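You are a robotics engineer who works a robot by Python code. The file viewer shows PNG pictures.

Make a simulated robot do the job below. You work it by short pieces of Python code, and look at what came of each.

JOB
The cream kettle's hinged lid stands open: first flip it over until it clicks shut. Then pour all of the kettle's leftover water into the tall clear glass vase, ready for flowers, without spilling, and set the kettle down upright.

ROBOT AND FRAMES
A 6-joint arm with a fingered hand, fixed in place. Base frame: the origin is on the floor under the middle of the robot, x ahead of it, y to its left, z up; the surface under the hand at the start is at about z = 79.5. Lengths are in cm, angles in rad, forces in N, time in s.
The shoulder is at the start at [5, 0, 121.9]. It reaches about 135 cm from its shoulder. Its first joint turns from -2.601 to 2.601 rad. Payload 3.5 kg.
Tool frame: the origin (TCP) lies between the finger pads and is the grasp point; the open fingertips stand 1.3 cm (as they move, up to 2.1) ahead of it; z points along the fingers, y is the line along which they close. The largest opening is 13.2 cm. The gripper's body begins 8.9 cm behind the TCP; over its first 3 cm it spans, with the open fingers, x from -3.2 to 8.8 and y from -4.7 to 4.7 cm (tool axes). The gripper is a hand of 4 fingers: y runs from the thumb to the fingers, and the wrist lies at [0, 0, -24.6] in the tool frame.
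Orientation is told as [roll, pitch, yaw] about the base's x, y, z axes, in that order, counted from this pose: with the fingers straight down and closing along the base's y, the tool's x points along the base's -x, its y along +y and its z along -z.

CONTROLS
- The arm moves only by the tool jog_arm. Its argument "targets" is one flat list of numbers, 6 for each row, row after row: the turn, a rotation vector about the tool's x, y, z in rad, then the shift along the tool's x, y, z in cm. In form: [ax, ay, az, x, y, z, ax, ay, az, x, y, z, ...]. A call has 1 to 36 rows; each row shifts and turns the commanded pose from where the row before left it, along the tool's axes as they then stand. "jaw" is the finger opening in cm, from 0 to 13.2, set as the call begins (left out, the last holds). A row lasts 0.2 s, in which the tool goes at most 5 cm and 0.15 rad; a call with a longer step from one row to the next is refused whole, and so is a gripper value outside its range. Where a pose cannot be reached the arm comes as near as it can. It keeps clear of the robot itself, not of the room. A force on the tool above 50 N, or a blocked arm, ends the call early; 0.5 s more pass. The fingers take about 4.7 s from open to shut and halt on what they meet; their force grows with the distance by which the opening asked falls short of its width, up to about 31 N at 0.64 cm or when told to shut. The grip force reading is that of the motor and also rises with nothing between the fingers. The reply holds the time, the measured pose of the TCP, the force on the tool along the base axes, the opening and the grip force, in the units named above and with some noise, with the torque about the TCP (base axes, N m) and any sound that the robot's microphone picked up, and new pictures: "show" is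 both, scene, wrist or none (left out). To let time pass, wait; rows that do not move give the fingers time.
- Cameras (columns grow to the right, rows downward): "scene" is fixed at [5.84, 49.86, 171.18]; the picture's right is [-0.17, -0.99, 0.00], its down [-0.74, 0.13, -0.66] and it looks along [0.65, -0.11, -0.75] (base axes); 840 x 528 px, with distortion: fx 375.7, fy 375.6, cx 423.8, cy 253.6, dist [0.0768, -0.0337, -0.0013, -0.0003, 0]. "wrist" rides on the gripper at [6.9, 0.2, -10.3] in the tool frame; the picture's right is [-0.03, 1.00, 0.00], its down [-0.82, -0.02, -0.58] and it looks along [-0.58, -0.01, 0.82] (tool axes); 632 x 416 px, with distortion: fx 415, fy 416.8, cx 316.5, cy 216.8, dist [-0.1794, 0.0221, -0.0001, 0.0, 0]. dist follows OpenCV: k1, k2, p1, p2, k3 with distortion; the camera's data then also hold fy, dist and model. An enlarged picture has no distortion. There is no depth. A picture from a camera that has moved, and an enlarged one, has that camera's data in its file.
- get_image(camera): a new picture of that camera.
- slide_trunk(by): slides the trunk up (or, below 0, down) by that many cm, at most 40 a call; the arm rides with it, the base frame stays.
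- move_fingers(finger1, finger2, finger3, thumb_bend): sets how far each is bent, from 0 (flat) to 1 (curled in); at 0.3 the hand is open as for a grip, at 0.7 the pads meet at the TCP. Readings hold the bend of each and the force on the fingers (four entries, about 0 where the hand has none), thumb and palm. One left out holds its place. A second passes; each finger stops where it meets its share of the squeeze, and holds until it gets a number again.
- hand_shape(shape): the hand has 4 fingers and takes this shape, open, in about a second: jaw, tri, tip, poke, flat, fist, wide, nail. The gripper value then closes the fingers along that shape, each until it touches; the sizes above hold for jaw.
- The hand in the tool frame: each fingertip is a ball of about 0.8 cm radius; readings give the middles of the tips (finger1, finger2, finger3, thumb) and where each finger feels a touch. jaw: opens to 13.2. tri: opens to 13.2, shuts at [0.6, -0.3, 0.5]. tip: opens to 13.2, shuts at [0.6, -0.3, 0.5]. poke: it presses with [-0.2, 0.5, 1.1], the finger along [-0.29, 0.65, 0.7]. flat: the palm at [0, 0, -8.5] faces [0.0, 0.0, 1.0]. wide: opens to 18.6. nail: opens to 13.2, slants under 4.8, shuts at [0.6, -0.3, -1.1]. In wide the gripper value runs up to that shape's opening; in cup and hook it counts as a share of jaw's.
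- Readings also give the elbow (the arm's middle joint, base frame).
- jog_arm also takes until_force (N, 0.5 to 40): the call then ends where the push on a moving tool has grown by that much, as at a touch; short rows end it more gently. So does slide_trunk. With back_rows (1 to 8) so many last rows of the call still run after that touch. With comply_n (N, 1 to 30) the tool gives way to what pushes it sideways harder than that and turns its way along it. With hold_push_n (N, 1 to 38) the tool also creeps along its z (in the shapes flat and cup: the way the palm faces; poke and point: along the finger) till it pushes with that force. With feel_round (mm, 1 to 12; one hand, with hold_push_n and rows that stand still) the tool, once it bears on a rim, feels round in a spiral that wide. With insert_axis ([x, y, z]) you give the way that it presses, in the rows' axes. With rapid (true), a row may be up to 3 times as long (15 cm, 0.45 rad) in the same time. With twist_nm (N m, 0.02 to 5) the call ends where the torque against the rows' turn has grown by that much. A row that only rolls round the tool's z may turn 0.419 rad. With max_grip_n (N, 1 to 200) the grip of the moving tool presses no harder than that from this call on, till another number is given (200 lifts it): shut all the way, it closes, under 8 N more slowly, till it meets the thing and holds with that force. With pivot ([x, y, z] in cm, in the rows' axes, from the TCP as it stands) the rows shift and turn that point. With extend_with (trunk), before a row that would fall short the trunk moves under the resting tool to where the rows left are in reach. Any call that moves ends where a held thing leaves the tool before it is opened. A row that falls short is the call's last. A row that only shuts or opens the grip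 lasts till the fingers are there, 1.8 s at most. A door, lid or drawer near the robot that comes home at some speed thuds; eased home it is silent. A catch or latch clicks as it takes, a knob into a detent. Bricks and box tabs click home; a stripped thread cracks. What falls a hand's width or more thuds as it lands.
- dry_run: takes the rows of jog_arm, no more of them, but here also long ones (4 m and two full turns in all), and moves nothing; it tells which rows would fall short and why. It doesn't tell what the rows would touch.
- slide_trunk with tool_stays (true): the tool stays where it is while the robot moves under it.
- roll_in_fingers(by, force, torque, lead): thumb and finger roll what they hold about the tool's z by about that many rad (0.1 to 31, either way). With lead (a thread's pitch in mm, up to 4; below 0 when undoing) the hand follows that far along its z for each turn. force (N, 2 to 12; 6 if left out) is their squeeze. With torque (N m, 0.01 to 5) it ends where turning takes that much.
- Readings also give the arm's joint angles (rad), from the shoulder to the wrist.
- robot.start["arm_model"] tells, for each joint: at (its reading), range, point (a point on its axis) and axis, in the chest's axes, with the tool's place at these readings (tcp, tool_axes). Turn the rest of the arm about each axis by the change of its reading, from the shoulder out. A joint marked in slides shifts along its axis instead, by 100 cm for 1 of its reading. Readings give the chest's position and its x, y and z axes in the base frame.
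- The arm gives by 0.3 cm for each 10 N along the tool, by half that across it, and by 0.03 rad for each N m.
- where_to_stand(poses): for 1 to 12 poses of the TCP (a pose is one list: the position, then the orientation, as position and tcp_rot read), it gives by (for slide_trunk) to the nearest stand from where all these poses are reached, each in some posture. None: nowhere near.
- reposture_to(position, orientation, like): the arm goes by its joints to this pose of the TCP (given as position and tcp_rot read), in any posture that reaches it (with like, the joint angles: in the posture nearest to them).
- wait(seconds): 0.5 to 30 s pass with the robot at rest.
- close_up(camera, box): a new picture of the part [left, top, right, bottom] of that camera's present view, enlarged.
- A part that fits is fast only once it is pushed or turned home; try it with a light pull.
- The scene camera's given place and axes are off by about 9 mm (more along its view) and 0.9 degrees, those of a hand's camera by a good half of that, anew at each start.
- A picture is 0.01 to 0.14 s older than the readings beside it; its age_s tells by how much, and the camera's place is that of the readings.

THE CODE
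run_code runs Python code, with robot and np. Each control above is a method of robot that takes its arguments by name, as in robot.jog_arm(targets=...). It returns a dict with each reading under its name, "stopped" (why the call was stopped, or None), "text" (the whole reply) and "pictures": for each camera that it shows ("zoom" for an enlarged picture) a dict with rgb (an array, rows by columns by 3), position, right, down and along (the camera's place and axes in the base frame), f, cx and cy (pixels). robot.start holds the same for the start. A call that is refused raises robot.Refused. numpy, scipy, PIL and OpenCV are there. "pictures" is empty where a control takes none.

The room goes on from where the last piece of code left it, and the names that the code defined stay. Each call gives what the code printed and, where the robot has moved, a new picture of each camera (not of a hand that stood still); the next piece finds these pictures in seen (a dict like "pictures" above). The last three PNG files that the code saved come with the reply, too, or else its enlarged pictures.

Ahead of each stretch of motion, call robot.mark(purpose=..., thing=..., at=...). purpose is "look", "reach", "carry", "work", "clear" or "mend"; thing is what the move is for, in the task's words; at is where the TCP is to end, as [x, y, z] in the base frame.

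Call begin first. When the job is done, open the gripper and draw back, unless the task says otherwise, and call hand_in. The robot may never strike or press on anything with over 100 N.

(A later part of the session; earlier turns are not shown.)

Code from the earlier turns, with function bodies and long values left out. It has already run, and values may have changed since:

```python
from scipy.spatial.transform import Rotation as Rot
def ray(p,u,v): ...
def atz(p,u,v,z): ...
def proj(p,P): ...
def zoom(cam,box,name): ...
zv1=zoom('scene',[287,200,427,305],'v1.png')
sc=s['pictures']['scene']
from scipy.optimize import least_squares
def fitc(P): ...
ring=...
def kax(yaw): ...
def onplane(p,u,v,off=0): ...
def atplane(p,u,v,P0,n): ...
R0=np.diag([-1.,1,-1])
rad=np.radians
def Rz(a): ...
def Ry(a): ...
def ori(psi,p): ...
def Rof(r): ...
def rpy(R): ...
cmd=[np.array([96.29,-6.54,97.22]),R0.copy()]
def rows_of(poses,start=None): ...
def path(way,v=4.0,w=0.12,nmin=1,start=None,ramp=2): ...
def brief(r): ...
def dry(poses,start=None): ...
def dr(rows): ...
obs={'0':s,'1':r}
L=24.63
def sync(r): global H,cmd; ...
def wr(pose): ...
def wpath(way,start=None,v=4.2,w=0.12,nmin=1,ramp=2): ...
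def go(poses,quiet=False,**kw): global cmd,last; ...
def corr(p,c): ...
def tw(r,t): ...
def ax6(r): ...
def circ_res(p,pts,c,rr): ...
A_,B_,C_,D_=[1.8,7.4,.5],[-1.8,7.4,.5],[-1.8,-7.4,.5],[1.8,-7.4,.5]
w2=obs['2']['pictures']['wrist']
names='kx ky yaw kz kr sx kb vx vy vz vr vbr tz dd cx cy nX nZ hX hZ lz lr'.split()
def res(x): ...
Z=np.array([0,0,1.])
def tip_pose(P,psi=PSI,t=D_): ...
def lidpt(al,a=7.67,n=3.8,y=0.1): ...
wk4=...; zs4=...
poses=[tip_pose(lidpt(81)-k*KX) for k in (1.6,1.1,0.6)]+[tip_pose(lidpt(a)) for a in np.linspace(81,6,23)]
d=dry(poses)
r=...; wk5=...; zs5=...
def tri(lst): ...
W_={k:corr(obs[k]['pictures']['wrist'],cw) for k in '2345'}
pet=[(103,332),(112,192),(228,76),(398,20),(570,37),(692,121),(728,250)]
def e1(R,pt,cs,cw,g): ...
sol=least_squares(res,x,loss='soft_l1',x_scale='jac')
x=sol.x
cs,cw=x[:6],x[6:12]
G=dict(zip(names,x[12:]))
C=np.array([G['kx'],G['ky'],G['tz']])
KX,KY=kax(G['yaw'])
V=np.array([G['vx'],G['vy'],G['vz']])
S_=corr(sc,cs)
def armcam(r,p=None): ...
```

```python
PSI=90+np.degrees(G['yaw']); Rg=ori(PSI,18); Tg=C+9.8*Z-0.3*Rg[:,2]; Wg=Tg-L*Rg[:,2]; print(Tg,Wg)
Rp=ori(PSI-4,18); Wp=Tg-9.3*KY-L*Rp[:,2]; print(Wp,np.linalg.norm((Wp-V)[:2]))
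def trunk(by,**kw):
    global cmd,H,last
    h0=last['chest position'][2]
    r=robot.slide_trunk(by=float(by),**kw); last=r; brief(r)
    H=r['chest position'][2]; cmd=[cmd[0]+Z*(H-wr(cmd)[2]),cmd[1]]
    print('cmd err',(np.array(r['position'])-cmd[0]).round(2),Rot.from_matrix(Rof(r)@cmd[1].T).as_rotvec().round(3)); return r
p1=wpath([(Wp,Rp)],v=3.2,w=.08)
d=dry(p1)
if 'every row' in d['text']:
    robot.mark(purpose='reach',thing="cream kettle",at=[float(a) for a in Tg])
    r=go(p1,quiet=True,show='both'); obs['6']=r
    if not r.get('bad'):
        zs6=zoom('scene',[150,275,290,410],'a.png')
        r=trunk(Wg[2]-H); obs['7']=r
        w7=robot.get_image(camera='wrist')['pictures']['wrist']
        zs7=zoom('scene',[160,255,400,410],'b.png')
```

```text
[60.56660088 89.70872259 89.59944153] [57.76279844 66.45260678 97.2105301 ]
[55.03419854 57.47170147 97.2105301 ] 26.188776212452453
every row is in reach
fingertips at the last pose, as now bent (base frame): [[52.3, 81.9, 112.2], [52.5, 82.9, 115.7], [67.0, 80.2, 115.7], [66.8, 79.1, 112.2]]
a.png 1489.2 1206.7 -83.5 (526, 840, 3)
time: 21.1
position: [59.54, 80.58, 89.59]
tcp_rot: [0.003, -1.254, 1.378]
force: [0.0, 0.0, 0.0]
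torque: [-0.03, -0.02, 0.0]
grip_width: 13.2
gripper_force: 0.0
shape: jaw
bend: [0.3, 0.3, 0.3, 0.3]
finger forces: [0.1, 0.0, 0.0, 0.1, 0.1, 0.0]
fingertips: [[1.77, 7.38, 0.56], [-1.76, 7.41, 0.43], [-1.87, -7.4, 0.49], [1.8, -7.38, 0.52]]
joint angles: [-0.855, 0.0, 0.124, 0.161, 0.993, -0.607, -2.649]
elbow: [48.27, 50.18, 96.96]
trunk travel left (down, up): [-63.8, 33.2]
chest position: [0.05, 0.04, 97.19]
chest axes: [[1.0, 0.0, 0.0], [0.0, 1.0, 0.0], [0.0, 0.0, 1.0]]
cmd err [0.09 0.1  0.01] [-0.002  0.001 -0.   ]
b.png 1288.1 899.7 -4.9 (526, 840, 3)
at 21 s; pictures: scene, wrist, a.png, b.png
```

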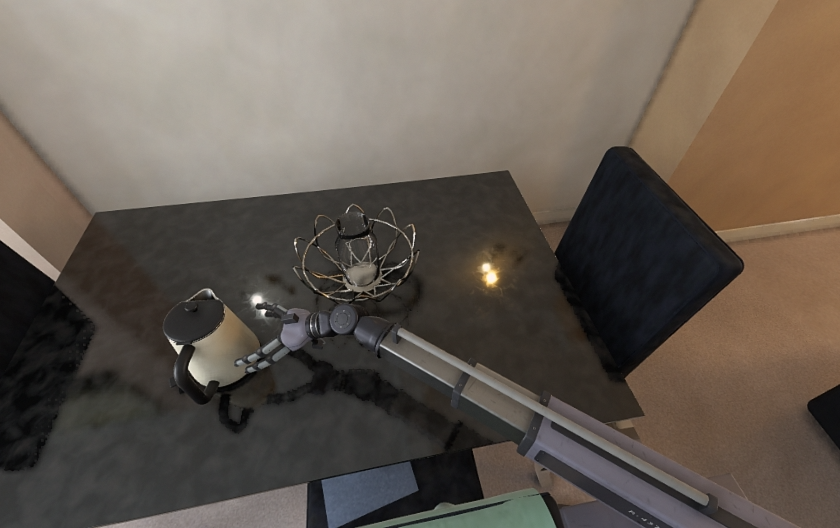

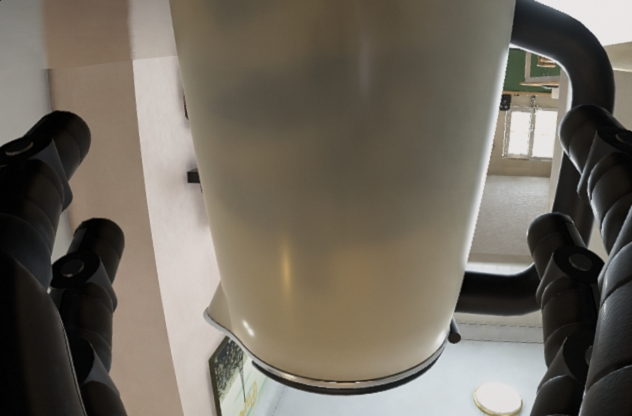

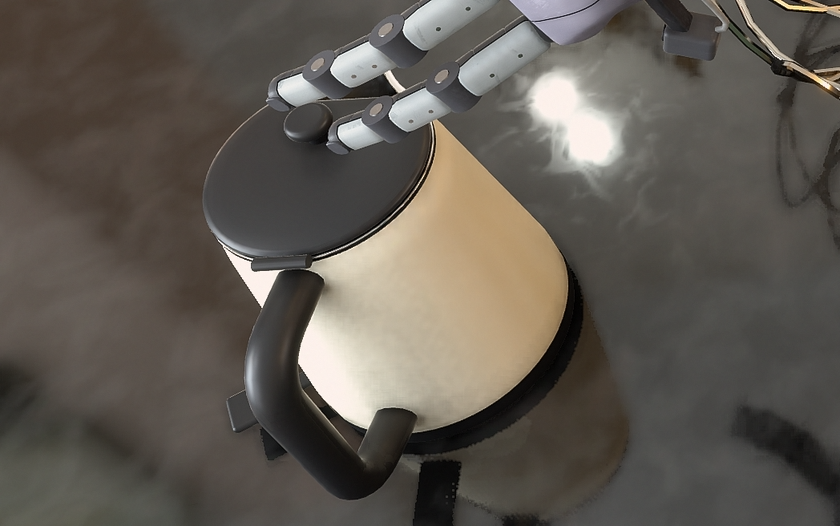

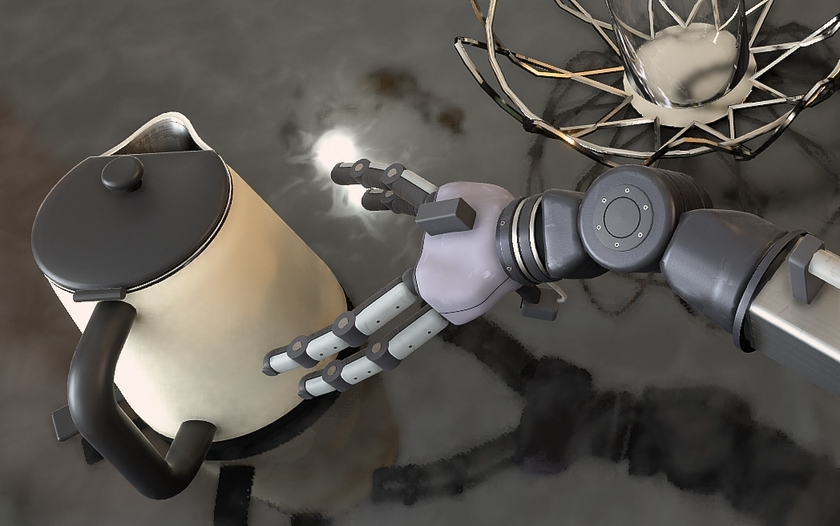

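```python
def e2(R,pt,cs,cw,g):
    KX,KY=kax(g['yaw']); K=np.array([g['kx'],g['ky'],g['tz']]); top=np.array([g['kx'],g['ky'],g['kz']])
    for p,r,tips,disc in [(zs7,obs['7'],[(A_,(311,387)),(B_,(274,362)),(C_,(343,174)),(D_,(372,199))],(622,217)),(zs6,obs['6'],[(A_,(343,137)),(B_,(284,92))],None)]:
        for t,uv in tips: pt(p,cs,tw(r,t),uv,.0025)
        if disc: pt(p,cs,tw(r,[0,0,-L])+g['dd']*ax6(r),disc,.002)
    pt(w7,cw,top+g['sx']*KX,(205,316),.006)
    pt(w7,cw,K+g['hX']*KX+g['hZ']*Z-1.5*KY,(455,338),.006)
    R.append(circ_res(corr(w7,cw),[(262,366),(300,383),(345,388),(390,382),(425,365),(443,346)],top,g['kr'])/.006)
extra=[e1,e2]
print(res(x)[-24:].round(1))
sol=least_squares(res,x,loss='soft_l1',x_scale='jac'); x=sol.x
cs,cw=x[:6],x[6:12]; G=dict(zip(names,x[12:]))
np.set_printoptions(suppress=True)
print('cs',cs.round(3),'cw',cw.round(3)); print({k:round(float(v),2) for k,v in G.items()}); print(np.degrees(G['yaw'])); print(res(x)[-24:].round(1))
C=np.array([G['kx'],G['ky'],G['tz']]); KX,KY=kax(G['yaw']); V=np.array([G['vx'],G['vy'],G['vz']]); S_=corr(sc,cs)
c7=corr(w7,cw)
for uv in [(170,2),(183,80),(197,160),(215,260),(515,3),(497,110),(484,180),(466,265)]:
    o,d=ray(c7,*uv); t=((C-o)[:2]@d[:2])/(d[:2]@d[:2]); P=o+t*d-C; print(uv,'r',np.linalg.norm(P[:2]).round(2),'Z',P[2].round(1))
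for uv in [(566,100),(556,190),(520,47),(500,275)]: print(onplane(c7,*uv))
r=robot.hand_shape(shape='wide'); last=r; brief(r)
zs8=zoom('scene',[190,270,350,400],'a.png')
```

```text
[-1.   0.1 -0.3  0.7 -0.9  0.6 -0.8  0.8 -0.4  0.9 -0.9 -0.3 -0.6  0.2
 -1.6 -0.8 -1.1 -0.6 -1.9 -0.9 -0.5 -0.   0.   0.6]
cs [ 0.105 -1.051  1.123  0.     0.008  0.003] cw [-0.337  0.134  1.058 -0.001  0.003 -0.004]
{'kx': 60.5, 'ky': 90.03, 'yaw': -0.12, 'kz': 98.97, 'kr': 5.95, 'sx': 8.05, 'kb': 7.73, 'vx': 81.05, 'vy': 54.83, 'vz': 102.54, 'vr': 4.52, 'vbr': 5.82, 'tz': 79.69, 'dd': 3.46, 'cx': 125.35, 'cy': -7.01, 'nX': -7.3, 'nZ': 27.34, 'hX': -6.2, 'hZ': 19.48, 'lz': 81.12, 'lr': 7.81}
-6.867685396751445
[-0.8 -0.3  0.   0.3 -0.6  0.3 -0.6  0.5 -0.3  0.6 -0.5 -0.6 -0.2 -0.
 -0.9 -0.8 -0.4 -0.6 -1.1 -0.4 -0.2  0.1 -0.1  0.2]
(170, 2) r 7.55 Z 2.9
(183, 80) r 7.19 Z 6.2
(197, 160) r 6.86 Z 9.8
(215, 260) r 6.49 Z 14.8
(515, 3) r 7.94 Z 3.2
(497, 110) r 7.36 Z 7.7
(484, 180) r 7.01 Z 10.8
(466, 265) r 6.56 Z 15.1
[-11.4   7.2]
[-11.4  11.8]
[-8.8  4.7]
[-8.8 16.6]
time: 22.0
position: [59.53, 80.58, 89.63]
tcp_rot: [0.003, -1.253, 1.376]
force: [1.2, -0.2, 0.3]
torque: [0.0, 0.01, 0.0]
grip_width: 18.45
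gripper_force: 0.0
shape: wide
bend: [0.02, 0.02, 0.02, 0.0]
finger forces: [0.0, 0.0, 0.1, 0.0, 0.0, 0.0]
fingertips: [[1.79, 10.18, -1.24], [-1.75, 10.26, -1.22], [-1.83, -10.13, -1.2], [1.84, -9.98, -1.35]]
joint angles: [-0.855, 0.0, 0.124, 0.161, 0.991, -0.607, -2.648]
elbow: [48.27, 50.18, 96.96]
trunk travel left (down, up): [-63.8, 33.2]
chest position: [0.09, 0.03, 97.27]
chest axes: [[1.0, 0.0, 0.0], [0.0, 1.0, 0.0], [0.0, 0.0, 1.0]]
a.png 1536.7 1035.6 -66.4 (526, 840, 3)
at 22 s; pictures: scene, wrist, a.png
```

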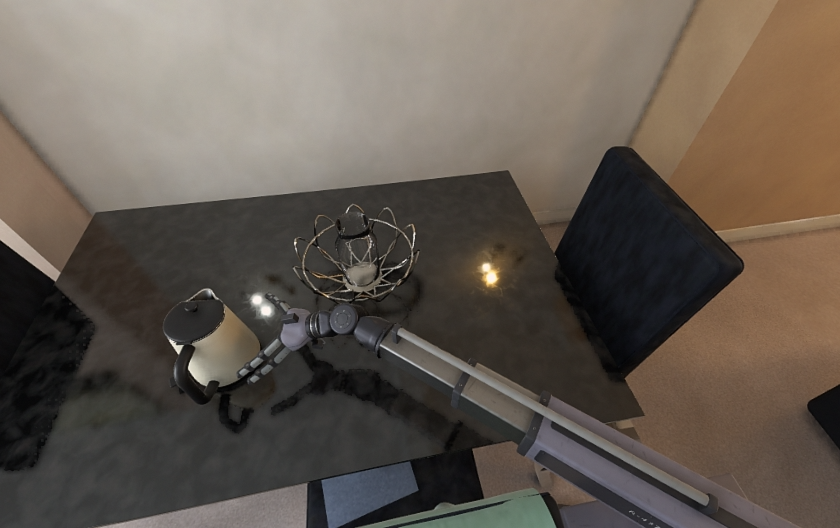

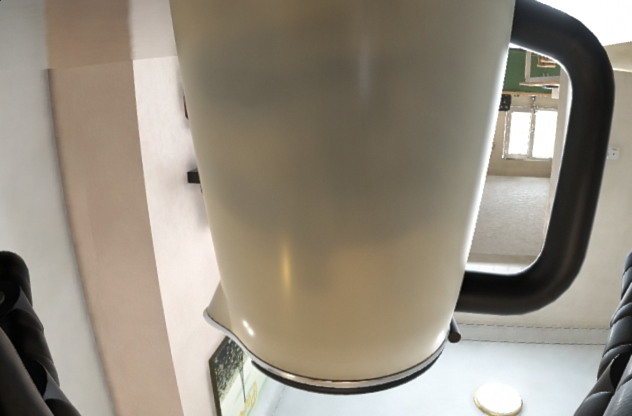

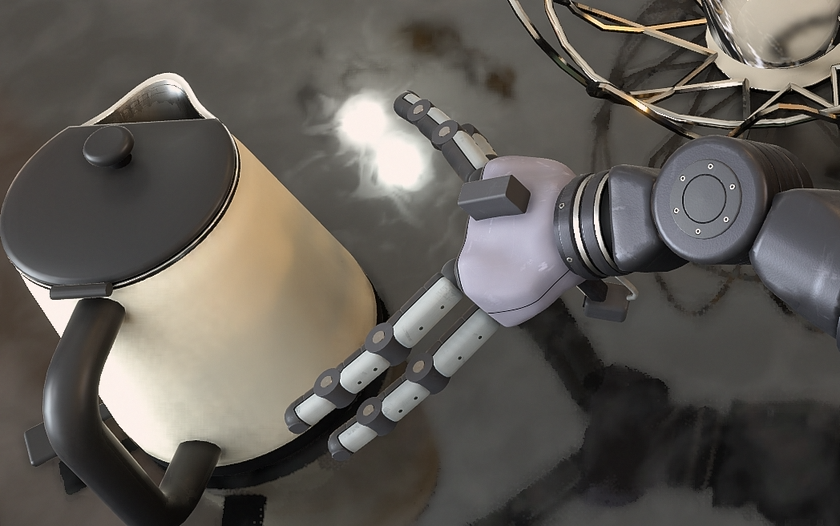

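```python
C=C-0.1*KX
PSI=90+np.degrees(G['yaw']); Rg=ori(PSI,18); Tg=C+9.8*Z-0.2*Rg[:,2]; Wg=Tg-L*Rg[:,2]
cmd[0]=cmd[0]+np.array([.08,.1,0])
p1=wpath([(Wg,Rg)],v=1.3,w=.05,ramp=3)
d=dry(p1)
if 'every row' in d['text']:
    r=go(p1,jaw=16.2,show='both'); obs['9']=r
    zs9=zoom('scene',[155,275,315,410],'a.png')
```

```text
every row is in reach
fingertips at the last pose, as now bent (base frame): [[50.0, 89.3, 88.3], [50.1, 90.5, 91.7], [70.4, 88.1, 91.7], [70.0, 86.8, 88.4]]
time: 24.7
position: [60.22, 89.81, 89.63]
tcp_rot: [0.002, -1.264, 1.45]
force: [0.0, -0.4, 0.4]
torque: [0.03, -0.02, -0.02]
grip_width: 16.05
gripper_force: 0.0
shape: wide
bend: [0.17, 0.17, 0.17, 0.12]
finger forces: [0.0, 0.1, 0.1, 0.1, 0.0, 0.0]
fingertips: [[1.8, 8.81, -0.37], [-1.79, 8.81, -0.4], [-1.79, -8.88, -0.38], [1.76, -8.95, -0.4]]
joint angles: [-0.902, 0.0, 0.166, 0.202, 1.023, -0.625, -2.681]
elbow: [51.44, 58.86, 97.35]
joints allow a turn about the tool's z of: [5.585, -0.349]
trunk travel left (down, up): [-63.8, 33.2]
chest position: [-0.02, 0.08, 97.21]
chest axes: [[1.0, 0.0, 0.0], [0.0, 1.0, 0.0001], [0.0, -0.0001, 1.0]]
cmd err [-0.16 -0.04  0.05] [ 0.007 -0.     0.001]
a.png 1484.7 1147.0 -83.2 (526, 840, 3)
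at 25 s; pictures: scene, wrist, a.png
```

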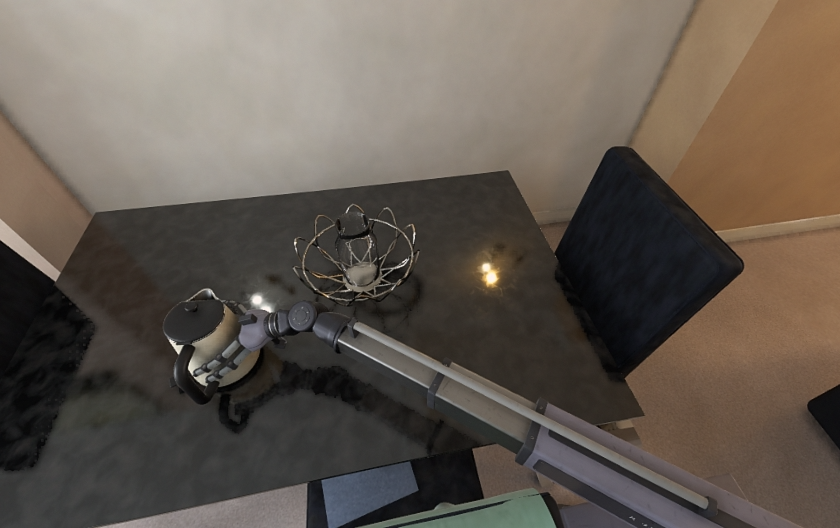

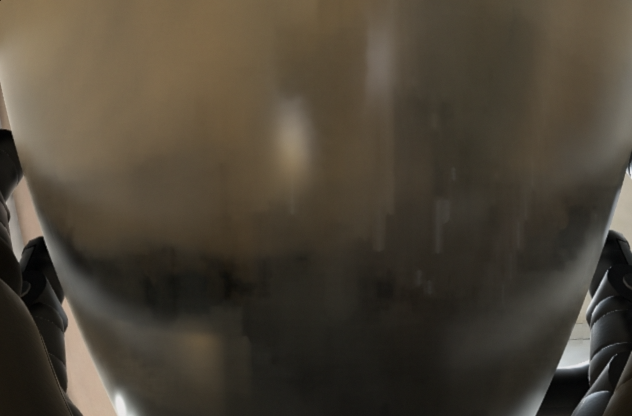

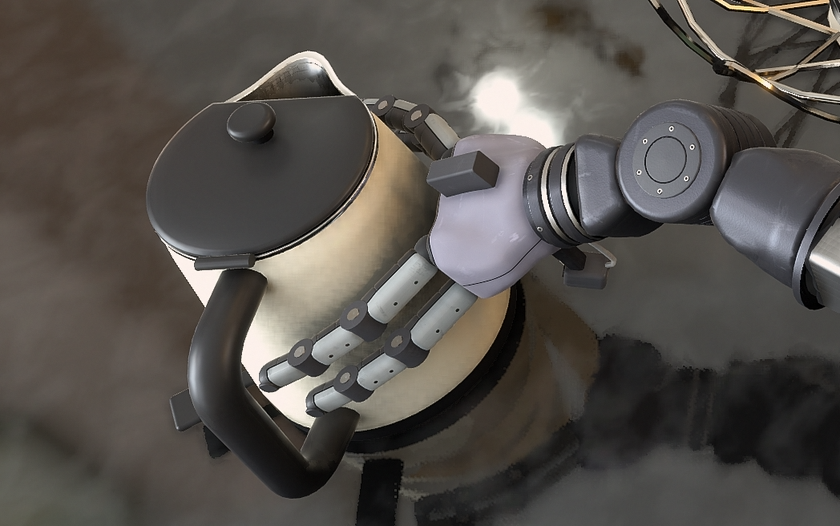

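```python
r=go([tuple(cmd)],jaw=0,show='both'); obs['10']=r
zs10=zoom('scene',[155,275,315,410],'a.png')
```

```text
time: 26.6
position: [60.27, 89.68, 89.69]
tcp_rot: [0.005, -1.258, 1.449]
force: [0.2, -1.2, 5.9]
mean force: [0.01, -0.72, 0.94]
torque: [-0.12, 0.02, 0.05]
grip_width: 12.65
gripper_force: 30.8
shape: wide
bend: [0.3, 0.32, 0.31, 0.32]
finger forces: [27.7, 32.4, 31.8, 0.1, 28.4, 0.0]
fingertips: [[1.82, 7.48, 0.57], [-1.77, 7.14, 0.47], [-1.78, -7.23, 0.48], [1.78, -7.43, 0.43]]
touch: [[1.9, 6.9, 0.61], [-1.79, 6.58, -0.11], [-1.87, -6.72, 0.0], [1.89, -7.03, 0.54]]
joint angles: [-0.901, 0.0, 0.166, 0.202, 1.019, -0.627, -2.677]
elbow: [51.47, 58.78, 97.2]
joints allow a turn about the tool's z of: [5.585, -0.349]
trunk travel left (down, up): [-63.8, 33.2]
chest position: [-0.05, 0.04, 97.23]
chest axes: [[1.0, 0.0, 0.0003], [0.0, 1.0, 0.0006], [-0.0003, -0.0006, 1.0]]
cmd err [-0.11 -0.17  0.11] [0.002 0.001 0.003]
a.png 1484.7 1147.0 -83.2 (526, 840, 3)
at 27 s; pictures: scene, wrist, a.png
```

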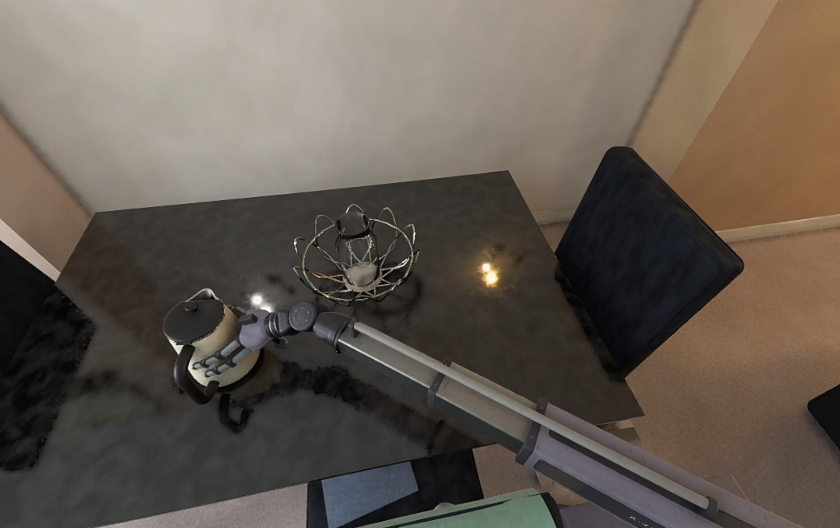

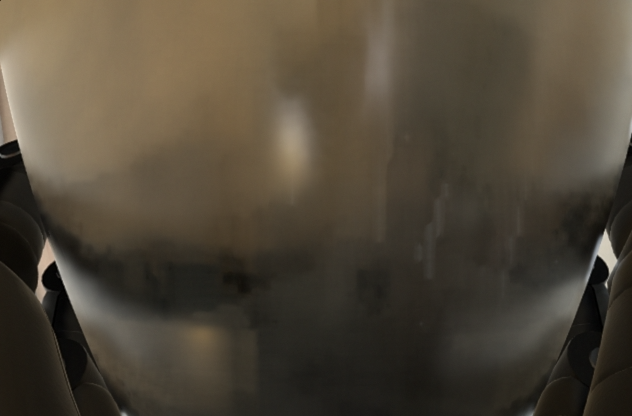

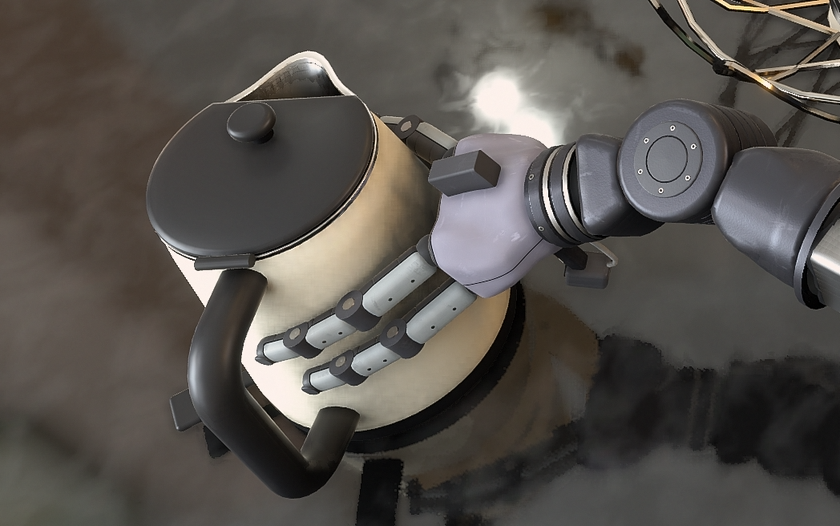

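```python
Kg=np.stack([KX,KY,Z],1); r=obs['10']
R_tk=Rof(r).T@Kg; p_tk=Rof(r).T@(C-np.array(r['position']))   # kettle in tool frame
LIP=np.array([G['sx'],0,G['kz']-G['tz']]); Cg=C.copy(); grasp_cmd=[cmd[0].copy(),cmd[1].copy()]; Hg=H
pet2=pet+[(655,395),(520,487),(375,520)]
PET=np.array([atz(corr(zv1,cs),*p,94.3) for p in pet]); print(fitc(PET),np.degrees(np.arctan2(PET[:,1]-V[1],PET[:,0]-V[0])).round())
for z in (88,89,90): print(z,fitc([atz(corr(zv1,cs),*p,z) for p in ring]))
print('petals in wrist view',proj(corr(w2,cw),PET).round()*2)
a=np.linspace(0,2*np.pi,48,endpoint=False)
kp=[np.c_[rr*np.cos(a),rr*np.sin(a),np.full(48,z)] for z in np.linspace(0,19.3,20) for rr in [min(7.85,8.15-.114*z)]]
kp+=[np.array([[6.3+t*1.75,0,16.3+3*t] for t in np.linspace(0,1,6)]),np.array([[1.3+1.2*np.cos(b),1.2*np.sin(b),22.5] for b in a[::6]]),np.array([[-13.6,0,z] for z in range(3,19,2)]),np.array([[-7,11,1.5]])]
kp=np.vstack(kp)
hp=[]
for sx in (-1.8,1.8):
    for sy in (-1,1):
        pts=np.array([[3,-9],[5.7,-5.2],[7.1,-2],[7.4,.5]])
        for i in range(3):
            for t in np.linspace(0,1,5): q=pts[i]*(1-t)+pts[i+1]*t; hp.append([sx,sy*q[0],q[1],1.05])
hp+=[[0,0,-12,5],[7.2,0,-10.7,2.3],[-6,-2,-11,2],[0,0,-18,3.8],[0,0,-L,5]]; hp=np.array(hp)
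prof=np.array([[4.9,80],[5.7,90],[5.7,95.2],[4.0,98.5],[4.55,102.55]]); prof=np.vstack([np.linspace(prof[i],prof[i+1],15) for i in range(4)])
pa0=np.angle(np.mean(np.exp(10j*np.arctan2(PET[:,1]-V[1],PET[:,0]-V[0]))))/10
bp=[]
for k in range(10):
    for t in np.linspace(-1,1,15):
        rr=17.5-2.0*abs(t); an=pa0+k*np.pi/5+rad(15)*t; bp.append([V[0]+rr*np.cos(an),V[1]+rr*np.sin(an),94.5-5*abs(t)**1.5])
bp+=[[V[0]+15.6*np.cos(b),V[1]+15.6*np.sin(b),89.5] for b in a]; bp=np.array(bp)
from scipy.spatial.distance import cdist
def clear(pose):
    p,R=pose; K=(R@(R_tk@kp.T+p_tk[:,None])).T+p; Hh=(R@hp[:,:3].T).T+p
    rz=lambda P:np.c_[np.linalg.norm(P[:,:2]-V[:2],axis=1),P[:,2]]
    return np.round([cdist(rz(K),prof).min(),(cdist(rz(Hh),prof).min(1)-hp[:,3]).min(),cdist(K,bp).min(),(cdist(Hh,bp).min(1)-hp[:,3]).min()],1)
def lipof(pose): return pose[0]+pose[1]@(R_tk@LIP+p_tk)
def pour_pose(gam,th,off,Hh,lat=0):
    R=Rz(rad(gam))@Ry(rad(th))@R_tk.T; ex,ey=kax(rad(gam))
    p=V+off*ex+lat*ey-R@(R_tk@LIP+p_tk); p[2]=Hh+L*R[2,2]; return (p,R)
def ik(pose):
    W=wr(pose); ph=np.arctan2(W[1],W[0]-5); M=Rz(-ph)@pose[1]; z=M[:,2]
    j5=np.arctan2(z[1],-z[2]); j6=-np.arccos(z[0]); B=Rot.from_euler('x',j5).as_matrix()@Ry(-j6-np.pi/2)@R0; E=B.T@M
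    return np.round([np.degrees(ph),np.hypot(W[0]-5,W[1]),j5,j6,(np.arctan2(E[1,0],E[0,0])-np.pi/2+np.pi)%(2*np.pi)-np.pi],2)
print(ik(cmd),np.degrees(pa0))
for gam in (-105,-115):
  for th in (0,25,45,55,65,75,90,100,110,118):
    P=pour_pose(gam,th,-1.5,113); print(gam,th,(lipof(P)-V)[2].round(1),clear(P),ik(P))
```

```text
[80.98 54.85 17.46  0.06] [ 107.   72.   36.   -0.  -36.  -72. -107.]
88 [82.52 54.95 15.74  0.1 ]
89 [81.61 54.88 15.55  0.1 ]
90 [80.71 54.82 15.36  0.1 ]
petals in wrist view [[674. 446.]
 [522. 462.]
 [350. 454.]
 [182. 420.]
 [ 46. 352.]
 [ 20. 252.]
 [216. 152.]]
[51.71 84.85  1.01 -0.62 -2.67] -0.04150202091431507
-105 0 12.2 [0.2 0.9 0.9 6.4] [51.66 89.52 -1.23 -1.18 -0.13]
-105 25 8.6 [1.9 1.1 2.3 6.7] [51.66 89.49 -1.24 -1.05  0.29]
-105 45 6.0 [3.4 2.  2.  9. ] [51.37 88.46 -1.3  -0.95  0.65]
-105 55 4.8 [3.7 2.7 2.  8.6] [51.14 87.65 -1.35 -0.91  0.85]
-105 65 3.9 [3.8 3.2 4.3 8.7] [50.85 86.67 -1.4  -0.87  1.05]
-105 75 3.1 [3.8 3.7 6.9 9.3] [50.52 85.56 -1.47 -0.84  1.25]
-105 90 2.4 [ 3.6  4.3 10.7 11.2] [49.94 83.72 -1.58 -0.82  1.57]
-105 100 2.2 [ 3.7  4.8 13.3 12.9] [49.52 82.43 -1.65 -0.82  1.79]
-105 110 2.3 [ 3.8  5.5 15.9 14.9] [49.09 81.14 -1.72 -0.83  2.  ]
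-105 118 2.6 [ 4.   6.2 17.8 15.1] [48.73 80.13 -1.77 -0.85  2.17]
-115 0 12.2 [0.2 0.9 1.  5.8] [51.5  93.99 -1.25 -1.34 -0.07]
-115 25 8.6 [1.9 1.1 1.9 6.3] [51.49 93.95 -1.27 -1.21  0.35]
-115 45 6.0 [3.4 2.  1.8 9. ] [51.33 92.86 -1.33 -1.12  0.7 ]
-115 55 4.8 [3.7 2.7 2.2 8.6] [51.2  92.   -1.37 -1.08  0.89]
-115 65 3.9 [3.8 3.2 4.5 8.7] [51.04 90.96 -1.42 -1.05  1.08]
-115 75 3.1 [3.8 3.7 7.  9.3] [50.85 89.78 -1.48 -1.02  1.27]
-115 90 2.4 [ 3.6  4.3 10.8 11.2] [50.53 87.82 -1.57 -1.01  1.57]
-115 100 2.2 [ 3.7  4.8 13.4 12.9] [50.29 86.44 -1.64 -1.01  1.77]
-115 110 2.3 [ 3.8  5.5 16.  14.9] [50.05 85.05 -1.7  -1.02  1.97]
-115 118 2.6 [ 4.   6.2 17.9 15.1] [49.85 83.97 -1.74 -1.04  2.13]
at 27 s; pictures: none, as the robot has not moved
```

```python
GAM=-105
robot.mark(purpose='carry',thing="cream kettle",at=[float(a) for a in pour_pose(GAM,45,-1.5,113)[0]])
r=trunk(113-H); obs['11']=r
zs11=zoom('scene',[90,240,300,400],'a.png')
```

```text
time: 28.9
position: [60.44, 89.9, 105.5]
tcp_rot: [-0.007, -1.255, 1.459]
force: [0.1, 0.1, -12.4]
torque: [-0.06, -0.23, -0.01]
grip_width: 12.59
gripper_force: 31.2
shape: wide
bend: [0.3, 0.32, 0.31, 0.32]
finger forces: [27.5, 32.4, 31.4, 0.0, 28.5, 0.0]
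fingertips: [[1.83, 7.26, 0.5], [-1.77, 7.14, 0.47], [-1.78, -7.23, 0.48], [1.87, -7.4, 0.37]]
touch: [[1.87, 6.83, 0.64], [-1.85, 6.59, -0.14], [-1.84, -6.7, 0.08], [1.87, -6.95, 0.47]]
joint angles: [-0.902, 0.0, 0.166, 0.202, 1.016, -0.625, -2.677]
elbow: [51.68, 58.99, 113.22]
trunk travel left (down, up): [-79.6, 17.4]
chest position: [0.08, 0.02, 113.16]
chest axes: [[1.0, 0.0, -0.0006], [0.0, 1.0, -0.001], [0.0006, 0.001, 1.0]]
cmd err [ 0.06  0.05 -0.05] [-0.002 -0.002  0.001]
a.png 1253.3 1158.7 44.7 (526, 840, 3)
at 29 s; pictures: scene, wrist, a.png
```

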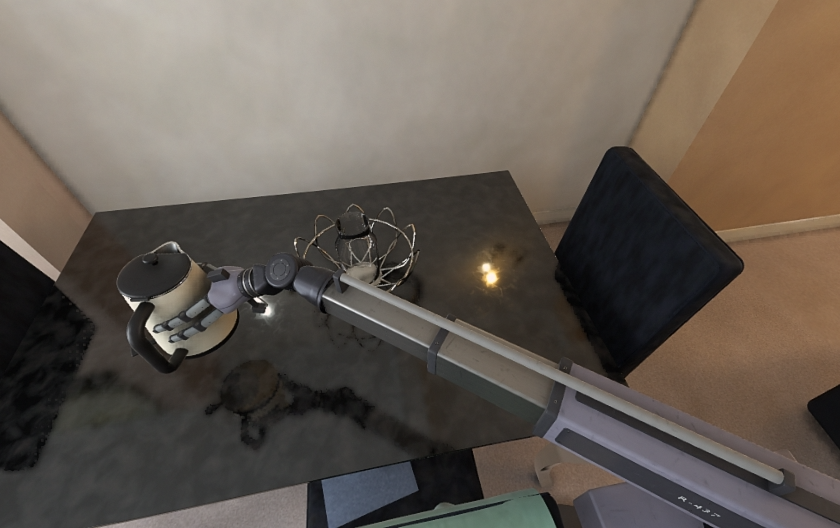

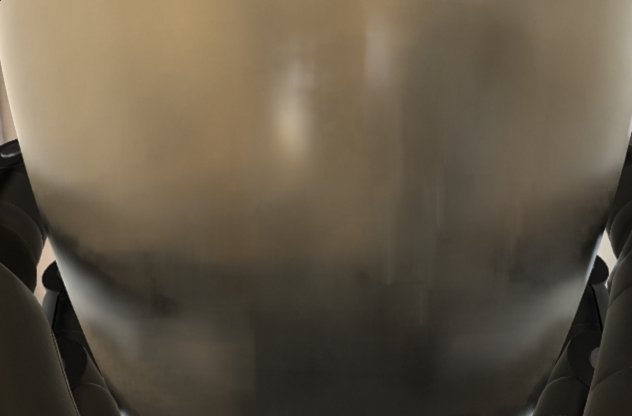

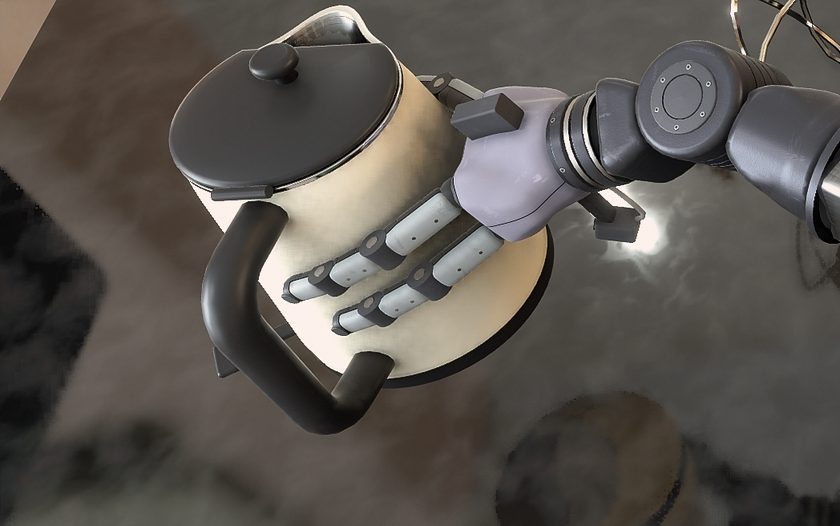

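```python
def kw_(r,P): return np.array(r['position'])+(Rof(r)@(R_tk@np.atleast_2d(P).T+p_tk[:,None])).T
HG=np.array([G['hX']+.1,0,G['hZ']])
print('gripped',proj(corr(zs10,cs),kw_(obs['10'],[LIP,HG])).round(),'seen (314,51) (224,263)')
print('lifted',proj(corr(zs11,cs),kw_(obs['11'],[LIP,HG])).round(),'seen (344,5) (241,193)')
def kpose(W,gam,th):
    R=Rz(rad(gam))@Ry(rad(th))@R_tk.T; return (np.array([W[0],W[1],wr(cmd)[2]])+L*R[:,2],R)
sm=lambda u:(lambda v:v*v*(3-2*v))(np.clip(u,0,1))
g0=np.degrees(G['yaw']); W0=wr(cmd); P45=pour_pose(GAM,45,-2.0,W0[2]); W1=wr(P45); print(W0,W1)
n=30; carry=[]
for i in range(1,n+1):
    u=sm(i/n); Wc=W0*(1-u)+W1*u+np.array([-1.0,0.5,0])*np.sin(np.pi*u)
    carry.append(kpose(Wc,g0+(GAM-g0)*u,45*sm(i/n/0.72)))
for P in carry[::2]: print((lipof(P)-V).round(1),clear(P),ik(P))
rw=rows_of(carry); print(np.linalg.norm(rw[:,:3],axis=1).max(),np.linalg.norm(rw[:,3:],axis=1).max())
d=dry(carry)
```

```text
gripped [[310.  54.]
 [225. 265.]] seen (314,51) (224,263)
lifted [[341.   6.]
 [241. 194.]] seen (344,5) (241,193)
[ 57.57552241  66.59331319 113.16      ] [ 60.35771608  69.58502924 113.16      ]
[-12.5  34.4  12.3] [27.4 19.2 16.3 14.3] [51.72 84.86  1.02 -0.62 -2.67]
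[-11.5  34.   12. ] [27.3 19.2 16.2 14.4] [51.77 84.94  0.99 -0.6  -2.6 ]
[-9.7 33.2 11.5] [27.  19.3 15.8 14.5] [51.86 85.1   0.94 -0.55 -2.47]
[-7.5 31.8 10.7] [26.6 19.4 15.3 14.8] [51.99 85.31  0.86 -0.48 -2.28]
[-5.1 29.9  9.9] [25.9 19.6 14.6 14.6] [52.12 85.59  0.71 -0.4  -2.01]
[-2.7 27.3  9. ] [24.4 19.7 13.6 13.2] [52.24 85.9   0.46 -0.32 -1.63]
[-0.7 24.3  8.2] [21.3 19.7 12.4 11.6] [52.31 86.27  0.04 -0.27 -1.08]
[ 0.9 20.8  7.4] [17.9 18.2 11.  10.1] [52.32 86.66 -0.47 -0.29 -0.45]
[ 1.9 17.2  6.8] [14.4 15.7  9.6  8.8] [52.26 87.07 -0.86 -0.37  0.04]
[ 2.5 13.6  6.3] [11.2 13.   8.2  7.9] [52.14 87.49 -1.07 -0.48  0.33]
[ 2.5 10.1  6.1] [ 8.5 10.1  6.5  7.1] [51.99 87.9  -1.18 -0.61  0.49]
[2.1 7.  6.1] [6.7 7.4 3.8 6.6] [51.82 88.26 -1.24 -0.73  0.56]
[1.5 4.6 6.1] [6.  5.2 1.8 7.2] [51.67 88.56 -1.28 -0.83  0.61]
[0.9 2.9 6.1] [4.7 3.5 1.  8.1] [51.56 88.78 -1.29 -0.91  0.64]
[0.6 2.  6.1] [4.  2.7 1.6 8.7] [51.5  88.9  -1.3  -0.95  0.65]
0.0989510843410226 1.8453356529911358
every row is in reach
fingertips at the last pose, as now bent (base frame): [[86.0, 75.1, 111.6], [86.4, 72.3, 113.9], [83.8, 62.6, 103.8], [83.2, 65.1, 101.2]]
at 29 s; pictures: scene, wrist
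```

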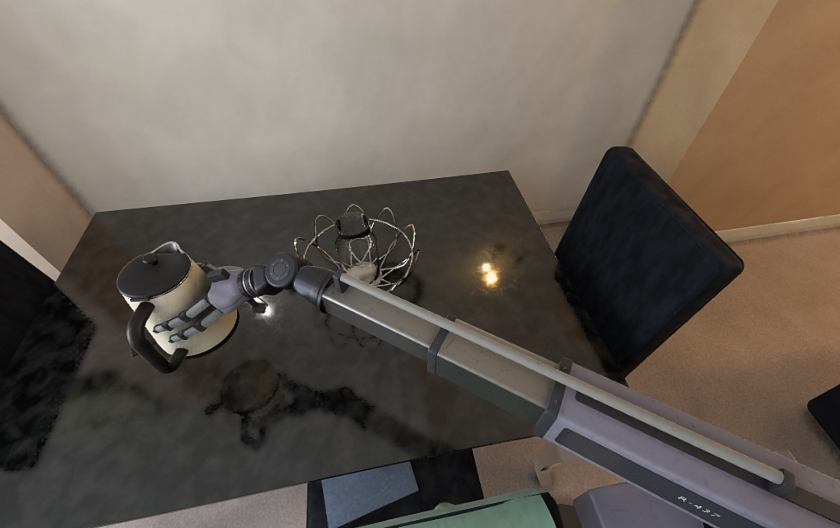

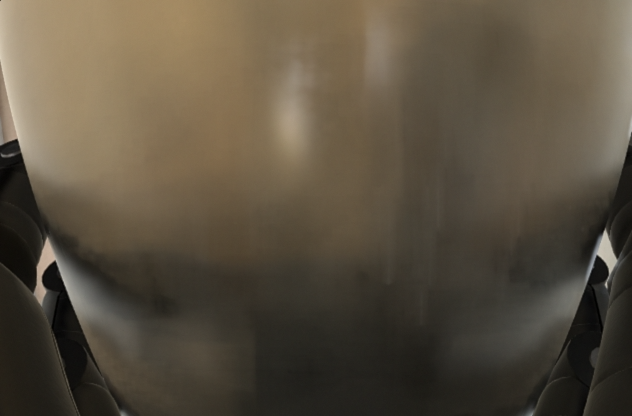

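```python
P50=pour_pose(GAM,50,-1.8,W0[2]); W1=wr(P50)
n=28; carry=[]
for i in range(1,n+1):
    u=sm(i/n); Wc=W0*(1-u)+W1*u
    carry.append(kpose(Wc,g0+(GAM-g0)*u,50*sm(i/n/0.85)))
print(np.min([clear(P) for P in carry],axis=0))
d=dry(carry)
if 'every row' in d['text']:
    r=go(carry+[carry[-1]]*2,show='both'); obs['12']=r
    zs12=zoom('scene',[270,160,410,280],'a.png')
    print((kw_(r,LIP)-V).round(2),proj(corr(zs12,cs),kw_(r,[LIP,HG])).round(),proj(corr(zs12,cs),V).round())
```

```text
[3.9 2.7 1.4 6.6]
every row is in reach
fingertips at the last pose, as now bent (base frame): [[85.8, 74.6, 112.7], [86.2, 71.6, 114.7], [83.8, 62.8, 103.7], [83.3, 65.5, 101.4]]
time: 35.7
position: [84.38, 68.75, 108.28]
tcp_rot: [1.321, -0.658, -1.431]
force: [-0.8, -0.2, -11.7]
mean force: [0.04, 0.21, -11.17]
torque: [-0.35, 0.16, 0.02]
grip_width: 12.59
gripper_force: 31.1
shape: wide
bend: [0.31, 0.32, 0.31, 0.32]
finger forces: [27.4, 29.7, 35.9, 0.0, 30.6, 0.0]
fingertips: [[1.83, 7.26, 0.5], [-1.79, 6.94, 0.59], [-1.78, -7.23, 0.48], [1.76, -7.45, 0.33]]
touch: [[1.91, 6.79, 0.55], [-1.79, 6.5, -0.12], [-1.77, -6.88, -0.06], [1.97, -6.99, 0.48]]
joint angles: [-0.895, 0.0, 0.185, 0.216, -1.325, -0.925, 0.747]
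elbow: [54.04, 61.09, 113.24]
joints allow a turn about the tool's z of: [2.269, -3.665]
trunk travel left (down, up): [-79.6, 17.4]
chest position: [0.1, -0.01, 113.16]
chest axes: [[1.0, 0.0, -0.0008], [0.0, 1.0, -0.0007], [0.0008, 0.0007, 1.0]]
cmd err [ 0.03  0.17 -0.07] [-0.001  0.     0.002]
a.png 1653.5 784.6 409.6 (526, 840, 3)
[[0.52 1.9  5.48]] [[424. 204.]
 [223.  37.]] [[471. 276.]]
at 36 s; pictures: scene, wrist, a.png
```

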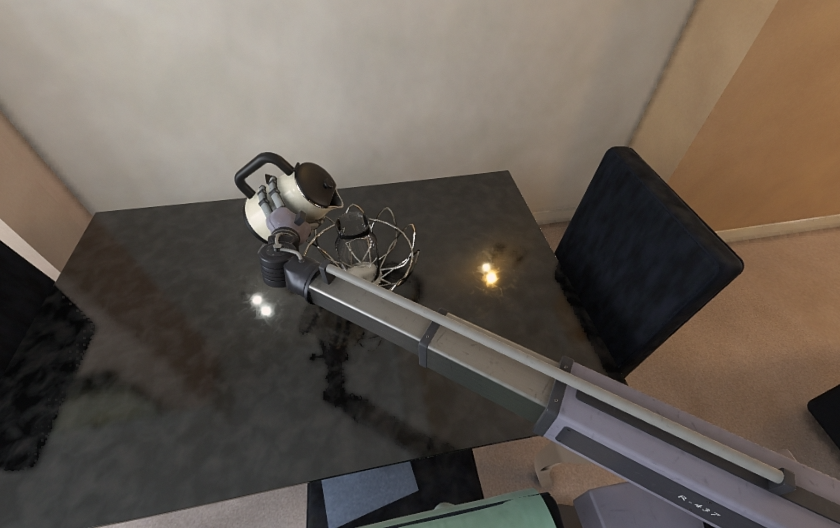

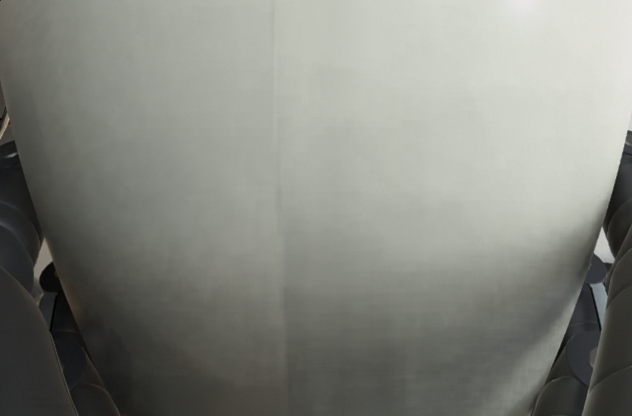

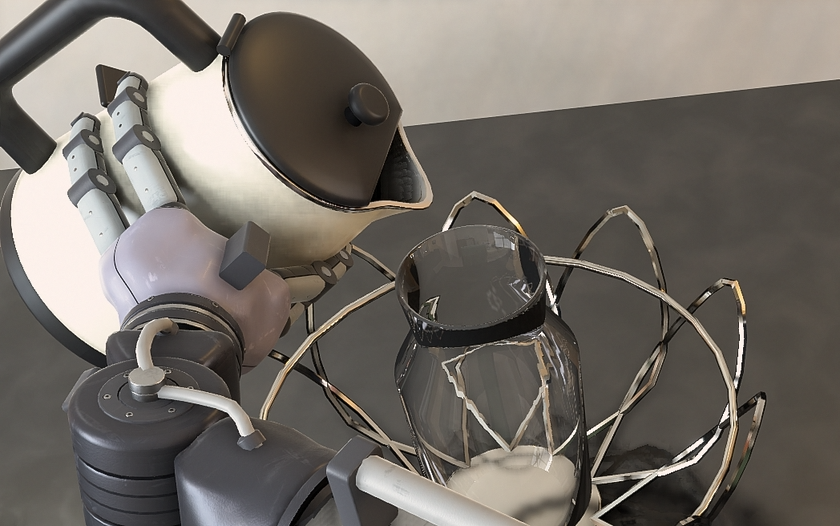

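```python
Hp=wr(cmd)[2]
robot.mark(purpose='work',thing="kettle's water into the glass vase",at=[float(a) for a in pour_pose(GAM,114,-1.4,Hp)[0]])
ths=list(np.cumsum([50,.8,1.4,1.6,1.6,1.6,1.5,1.3,1.1,1.0,.9,.8]+[.7]*12))[1:]; print(ths[-1])
r=go([pour_pose(GAM,t,-1.8,Hp) for t in ths],show='scene'); obs['13']=r; th=ths[-1]
zs13=zoom('scene',[290,175,410,285],'a.png')
print((kw_(r,LIP)-V).round(2),proj(corr(zs13,cs),kw_(r,[LIP])).round(),proj(corr(zs13,cs),V).round())
```

```text
72.00000000000003
time: 40.6
position: [84.06, 67.69, 110.72]
tcp_rot: [1.476, -0.3, -1.505]
force: [-0.2, 1.1, -10.8]
torque: [-0.4, 0.15, -0.01]
grip_width: 12.53
gripper_force: 30.6
shape: wide
bend: [0.31, 0.33, 0.31, 0.32]
finger forces: [30.6, 35.5, 40.5, 0.0, 37.4, 0.1]
fingertips: [[1.79, 7.2, 0.51], [-1.74, 6.9, 0.62], [-1.79, -7.3, 0.37], [1.84, -7.57, 0.44]]
touch: [[1.87, 6.69, 0.59], [-1.76, 6.54, -0.13], [-1.76, -6.96, -0.08], [1.93, -7.1, 0.47]]
joint angles: [-0.887, 0.0, 0.175, 0.206, -1.45, -0.852, 1.189]
elbow: [53.1, 58.73, 113.35]
joints allow a turn about the tool's z of: [1.745, -4.189]
trunk travel left (down, up): [-79.6, 17.4]
chest position: [0.11, -0.01, 113.16]
chest axes: [[1.0, 0.0, -0.0009], [0.0, 1.0, -0.0007], [0.0009, 0.0007, 1.0]]
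cmd err [-0.03  0.08 -0.17] [-0.002 -0.002  0.   ]
a.png 1801.8 770.6 375.3 (526, 840, 3)
[[0.45 1.8  3.33]] [[386. 183.]] [[429. 230.]]
at 41 s; pictures: scene, wrist, a.png
```

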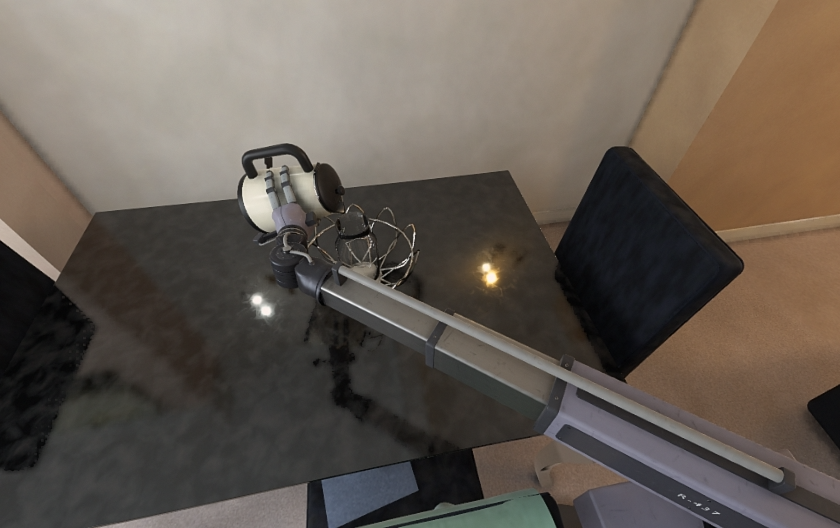

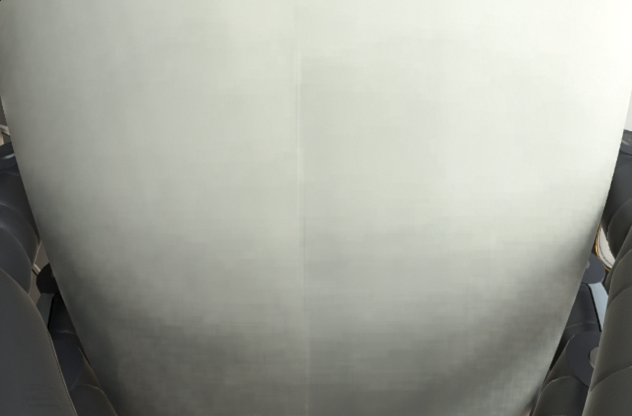

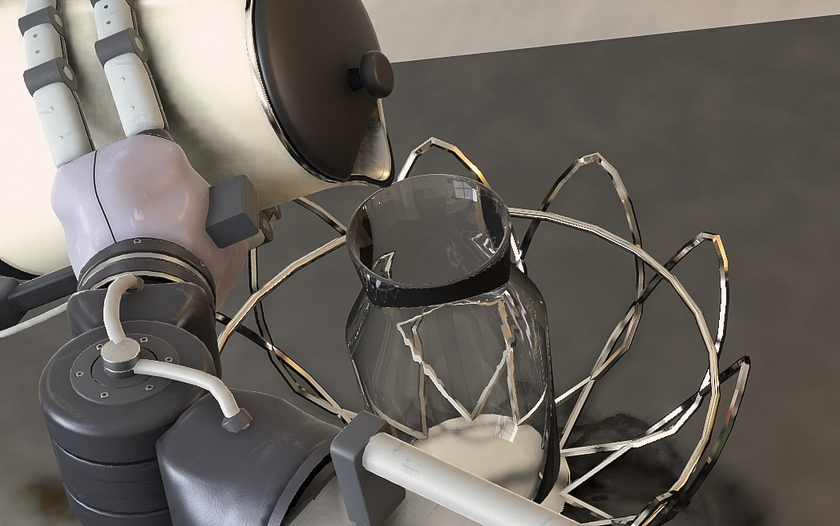

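```python
ths=np.linspace(th,84,21)[1:]
r=go([pour_pose(GAM,t,-1.8+0.2*(t-72)/12,Hp) for t in ths],show='scene'); obs['14']=r; th=ths[-1]
zs14=zoom('scene',[290,175,410,285],'a.png')
print((kw_(r,LIP)-V).round(2),proj(corr(zs14,cs),kw_(r,[LIP])).round(),proj(corr(zs14,cs),V).round())
```

```text
time: 45.8
position: [83.69, 66.19, 112.32]
tcp_rot: [1.539, -0.104, -1.519]
force: [-0.2, 0.8, -11.8]
torque: [-0.32, 0.15, 0.0]
grip_width: 12.45
gripper_force: 31.3
shape: wide
bend: [0.32, 0.33, 0.31, 0.33]
finger forces: [30.7, 35.4, 40.3, 0.0, 38.1, 0.0]
fingertips: [[1.8, 7.09, 0.52], [-1.74, 6.9, 0.62], [-1.79, -7.3, 0.37], [1.86, -7.55, 0.26]]
touch: [[1.88, 6.66, 0.62], [-1.83, 6.47, -0.11], [-1.8, -6.91, -0.13], [1.72, -7.04, 0.36]]
joint angles: [-0.878, 0.0, 0.166, 0.199, -1.529, -0.829, 1.438]
elbow: [52.68, 57.39, 113.06]
joints allow a turn about the tool's z of: [1.571, -4.363]
trunk travel left (down, up): [-79.6, 17.4]
chest position: [0.1, -0.01, 113.16]
chest axes: [[1.0, 0.0, -0.0008], [0.0, 1.0, -0.0007], [0.0008, 0.0007, 1.0]]
cmd err [-0.02 -0.01 -0.13] [-0.005  0.002 -0.001]
a.png 1801.8 770.6 375.3 (526, 840, 3)
[[0.36 1.5  2.72]] [[394. 192.]] [[429. 230.]]
at 46 s; pictures: scene, wrist, a.png
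```

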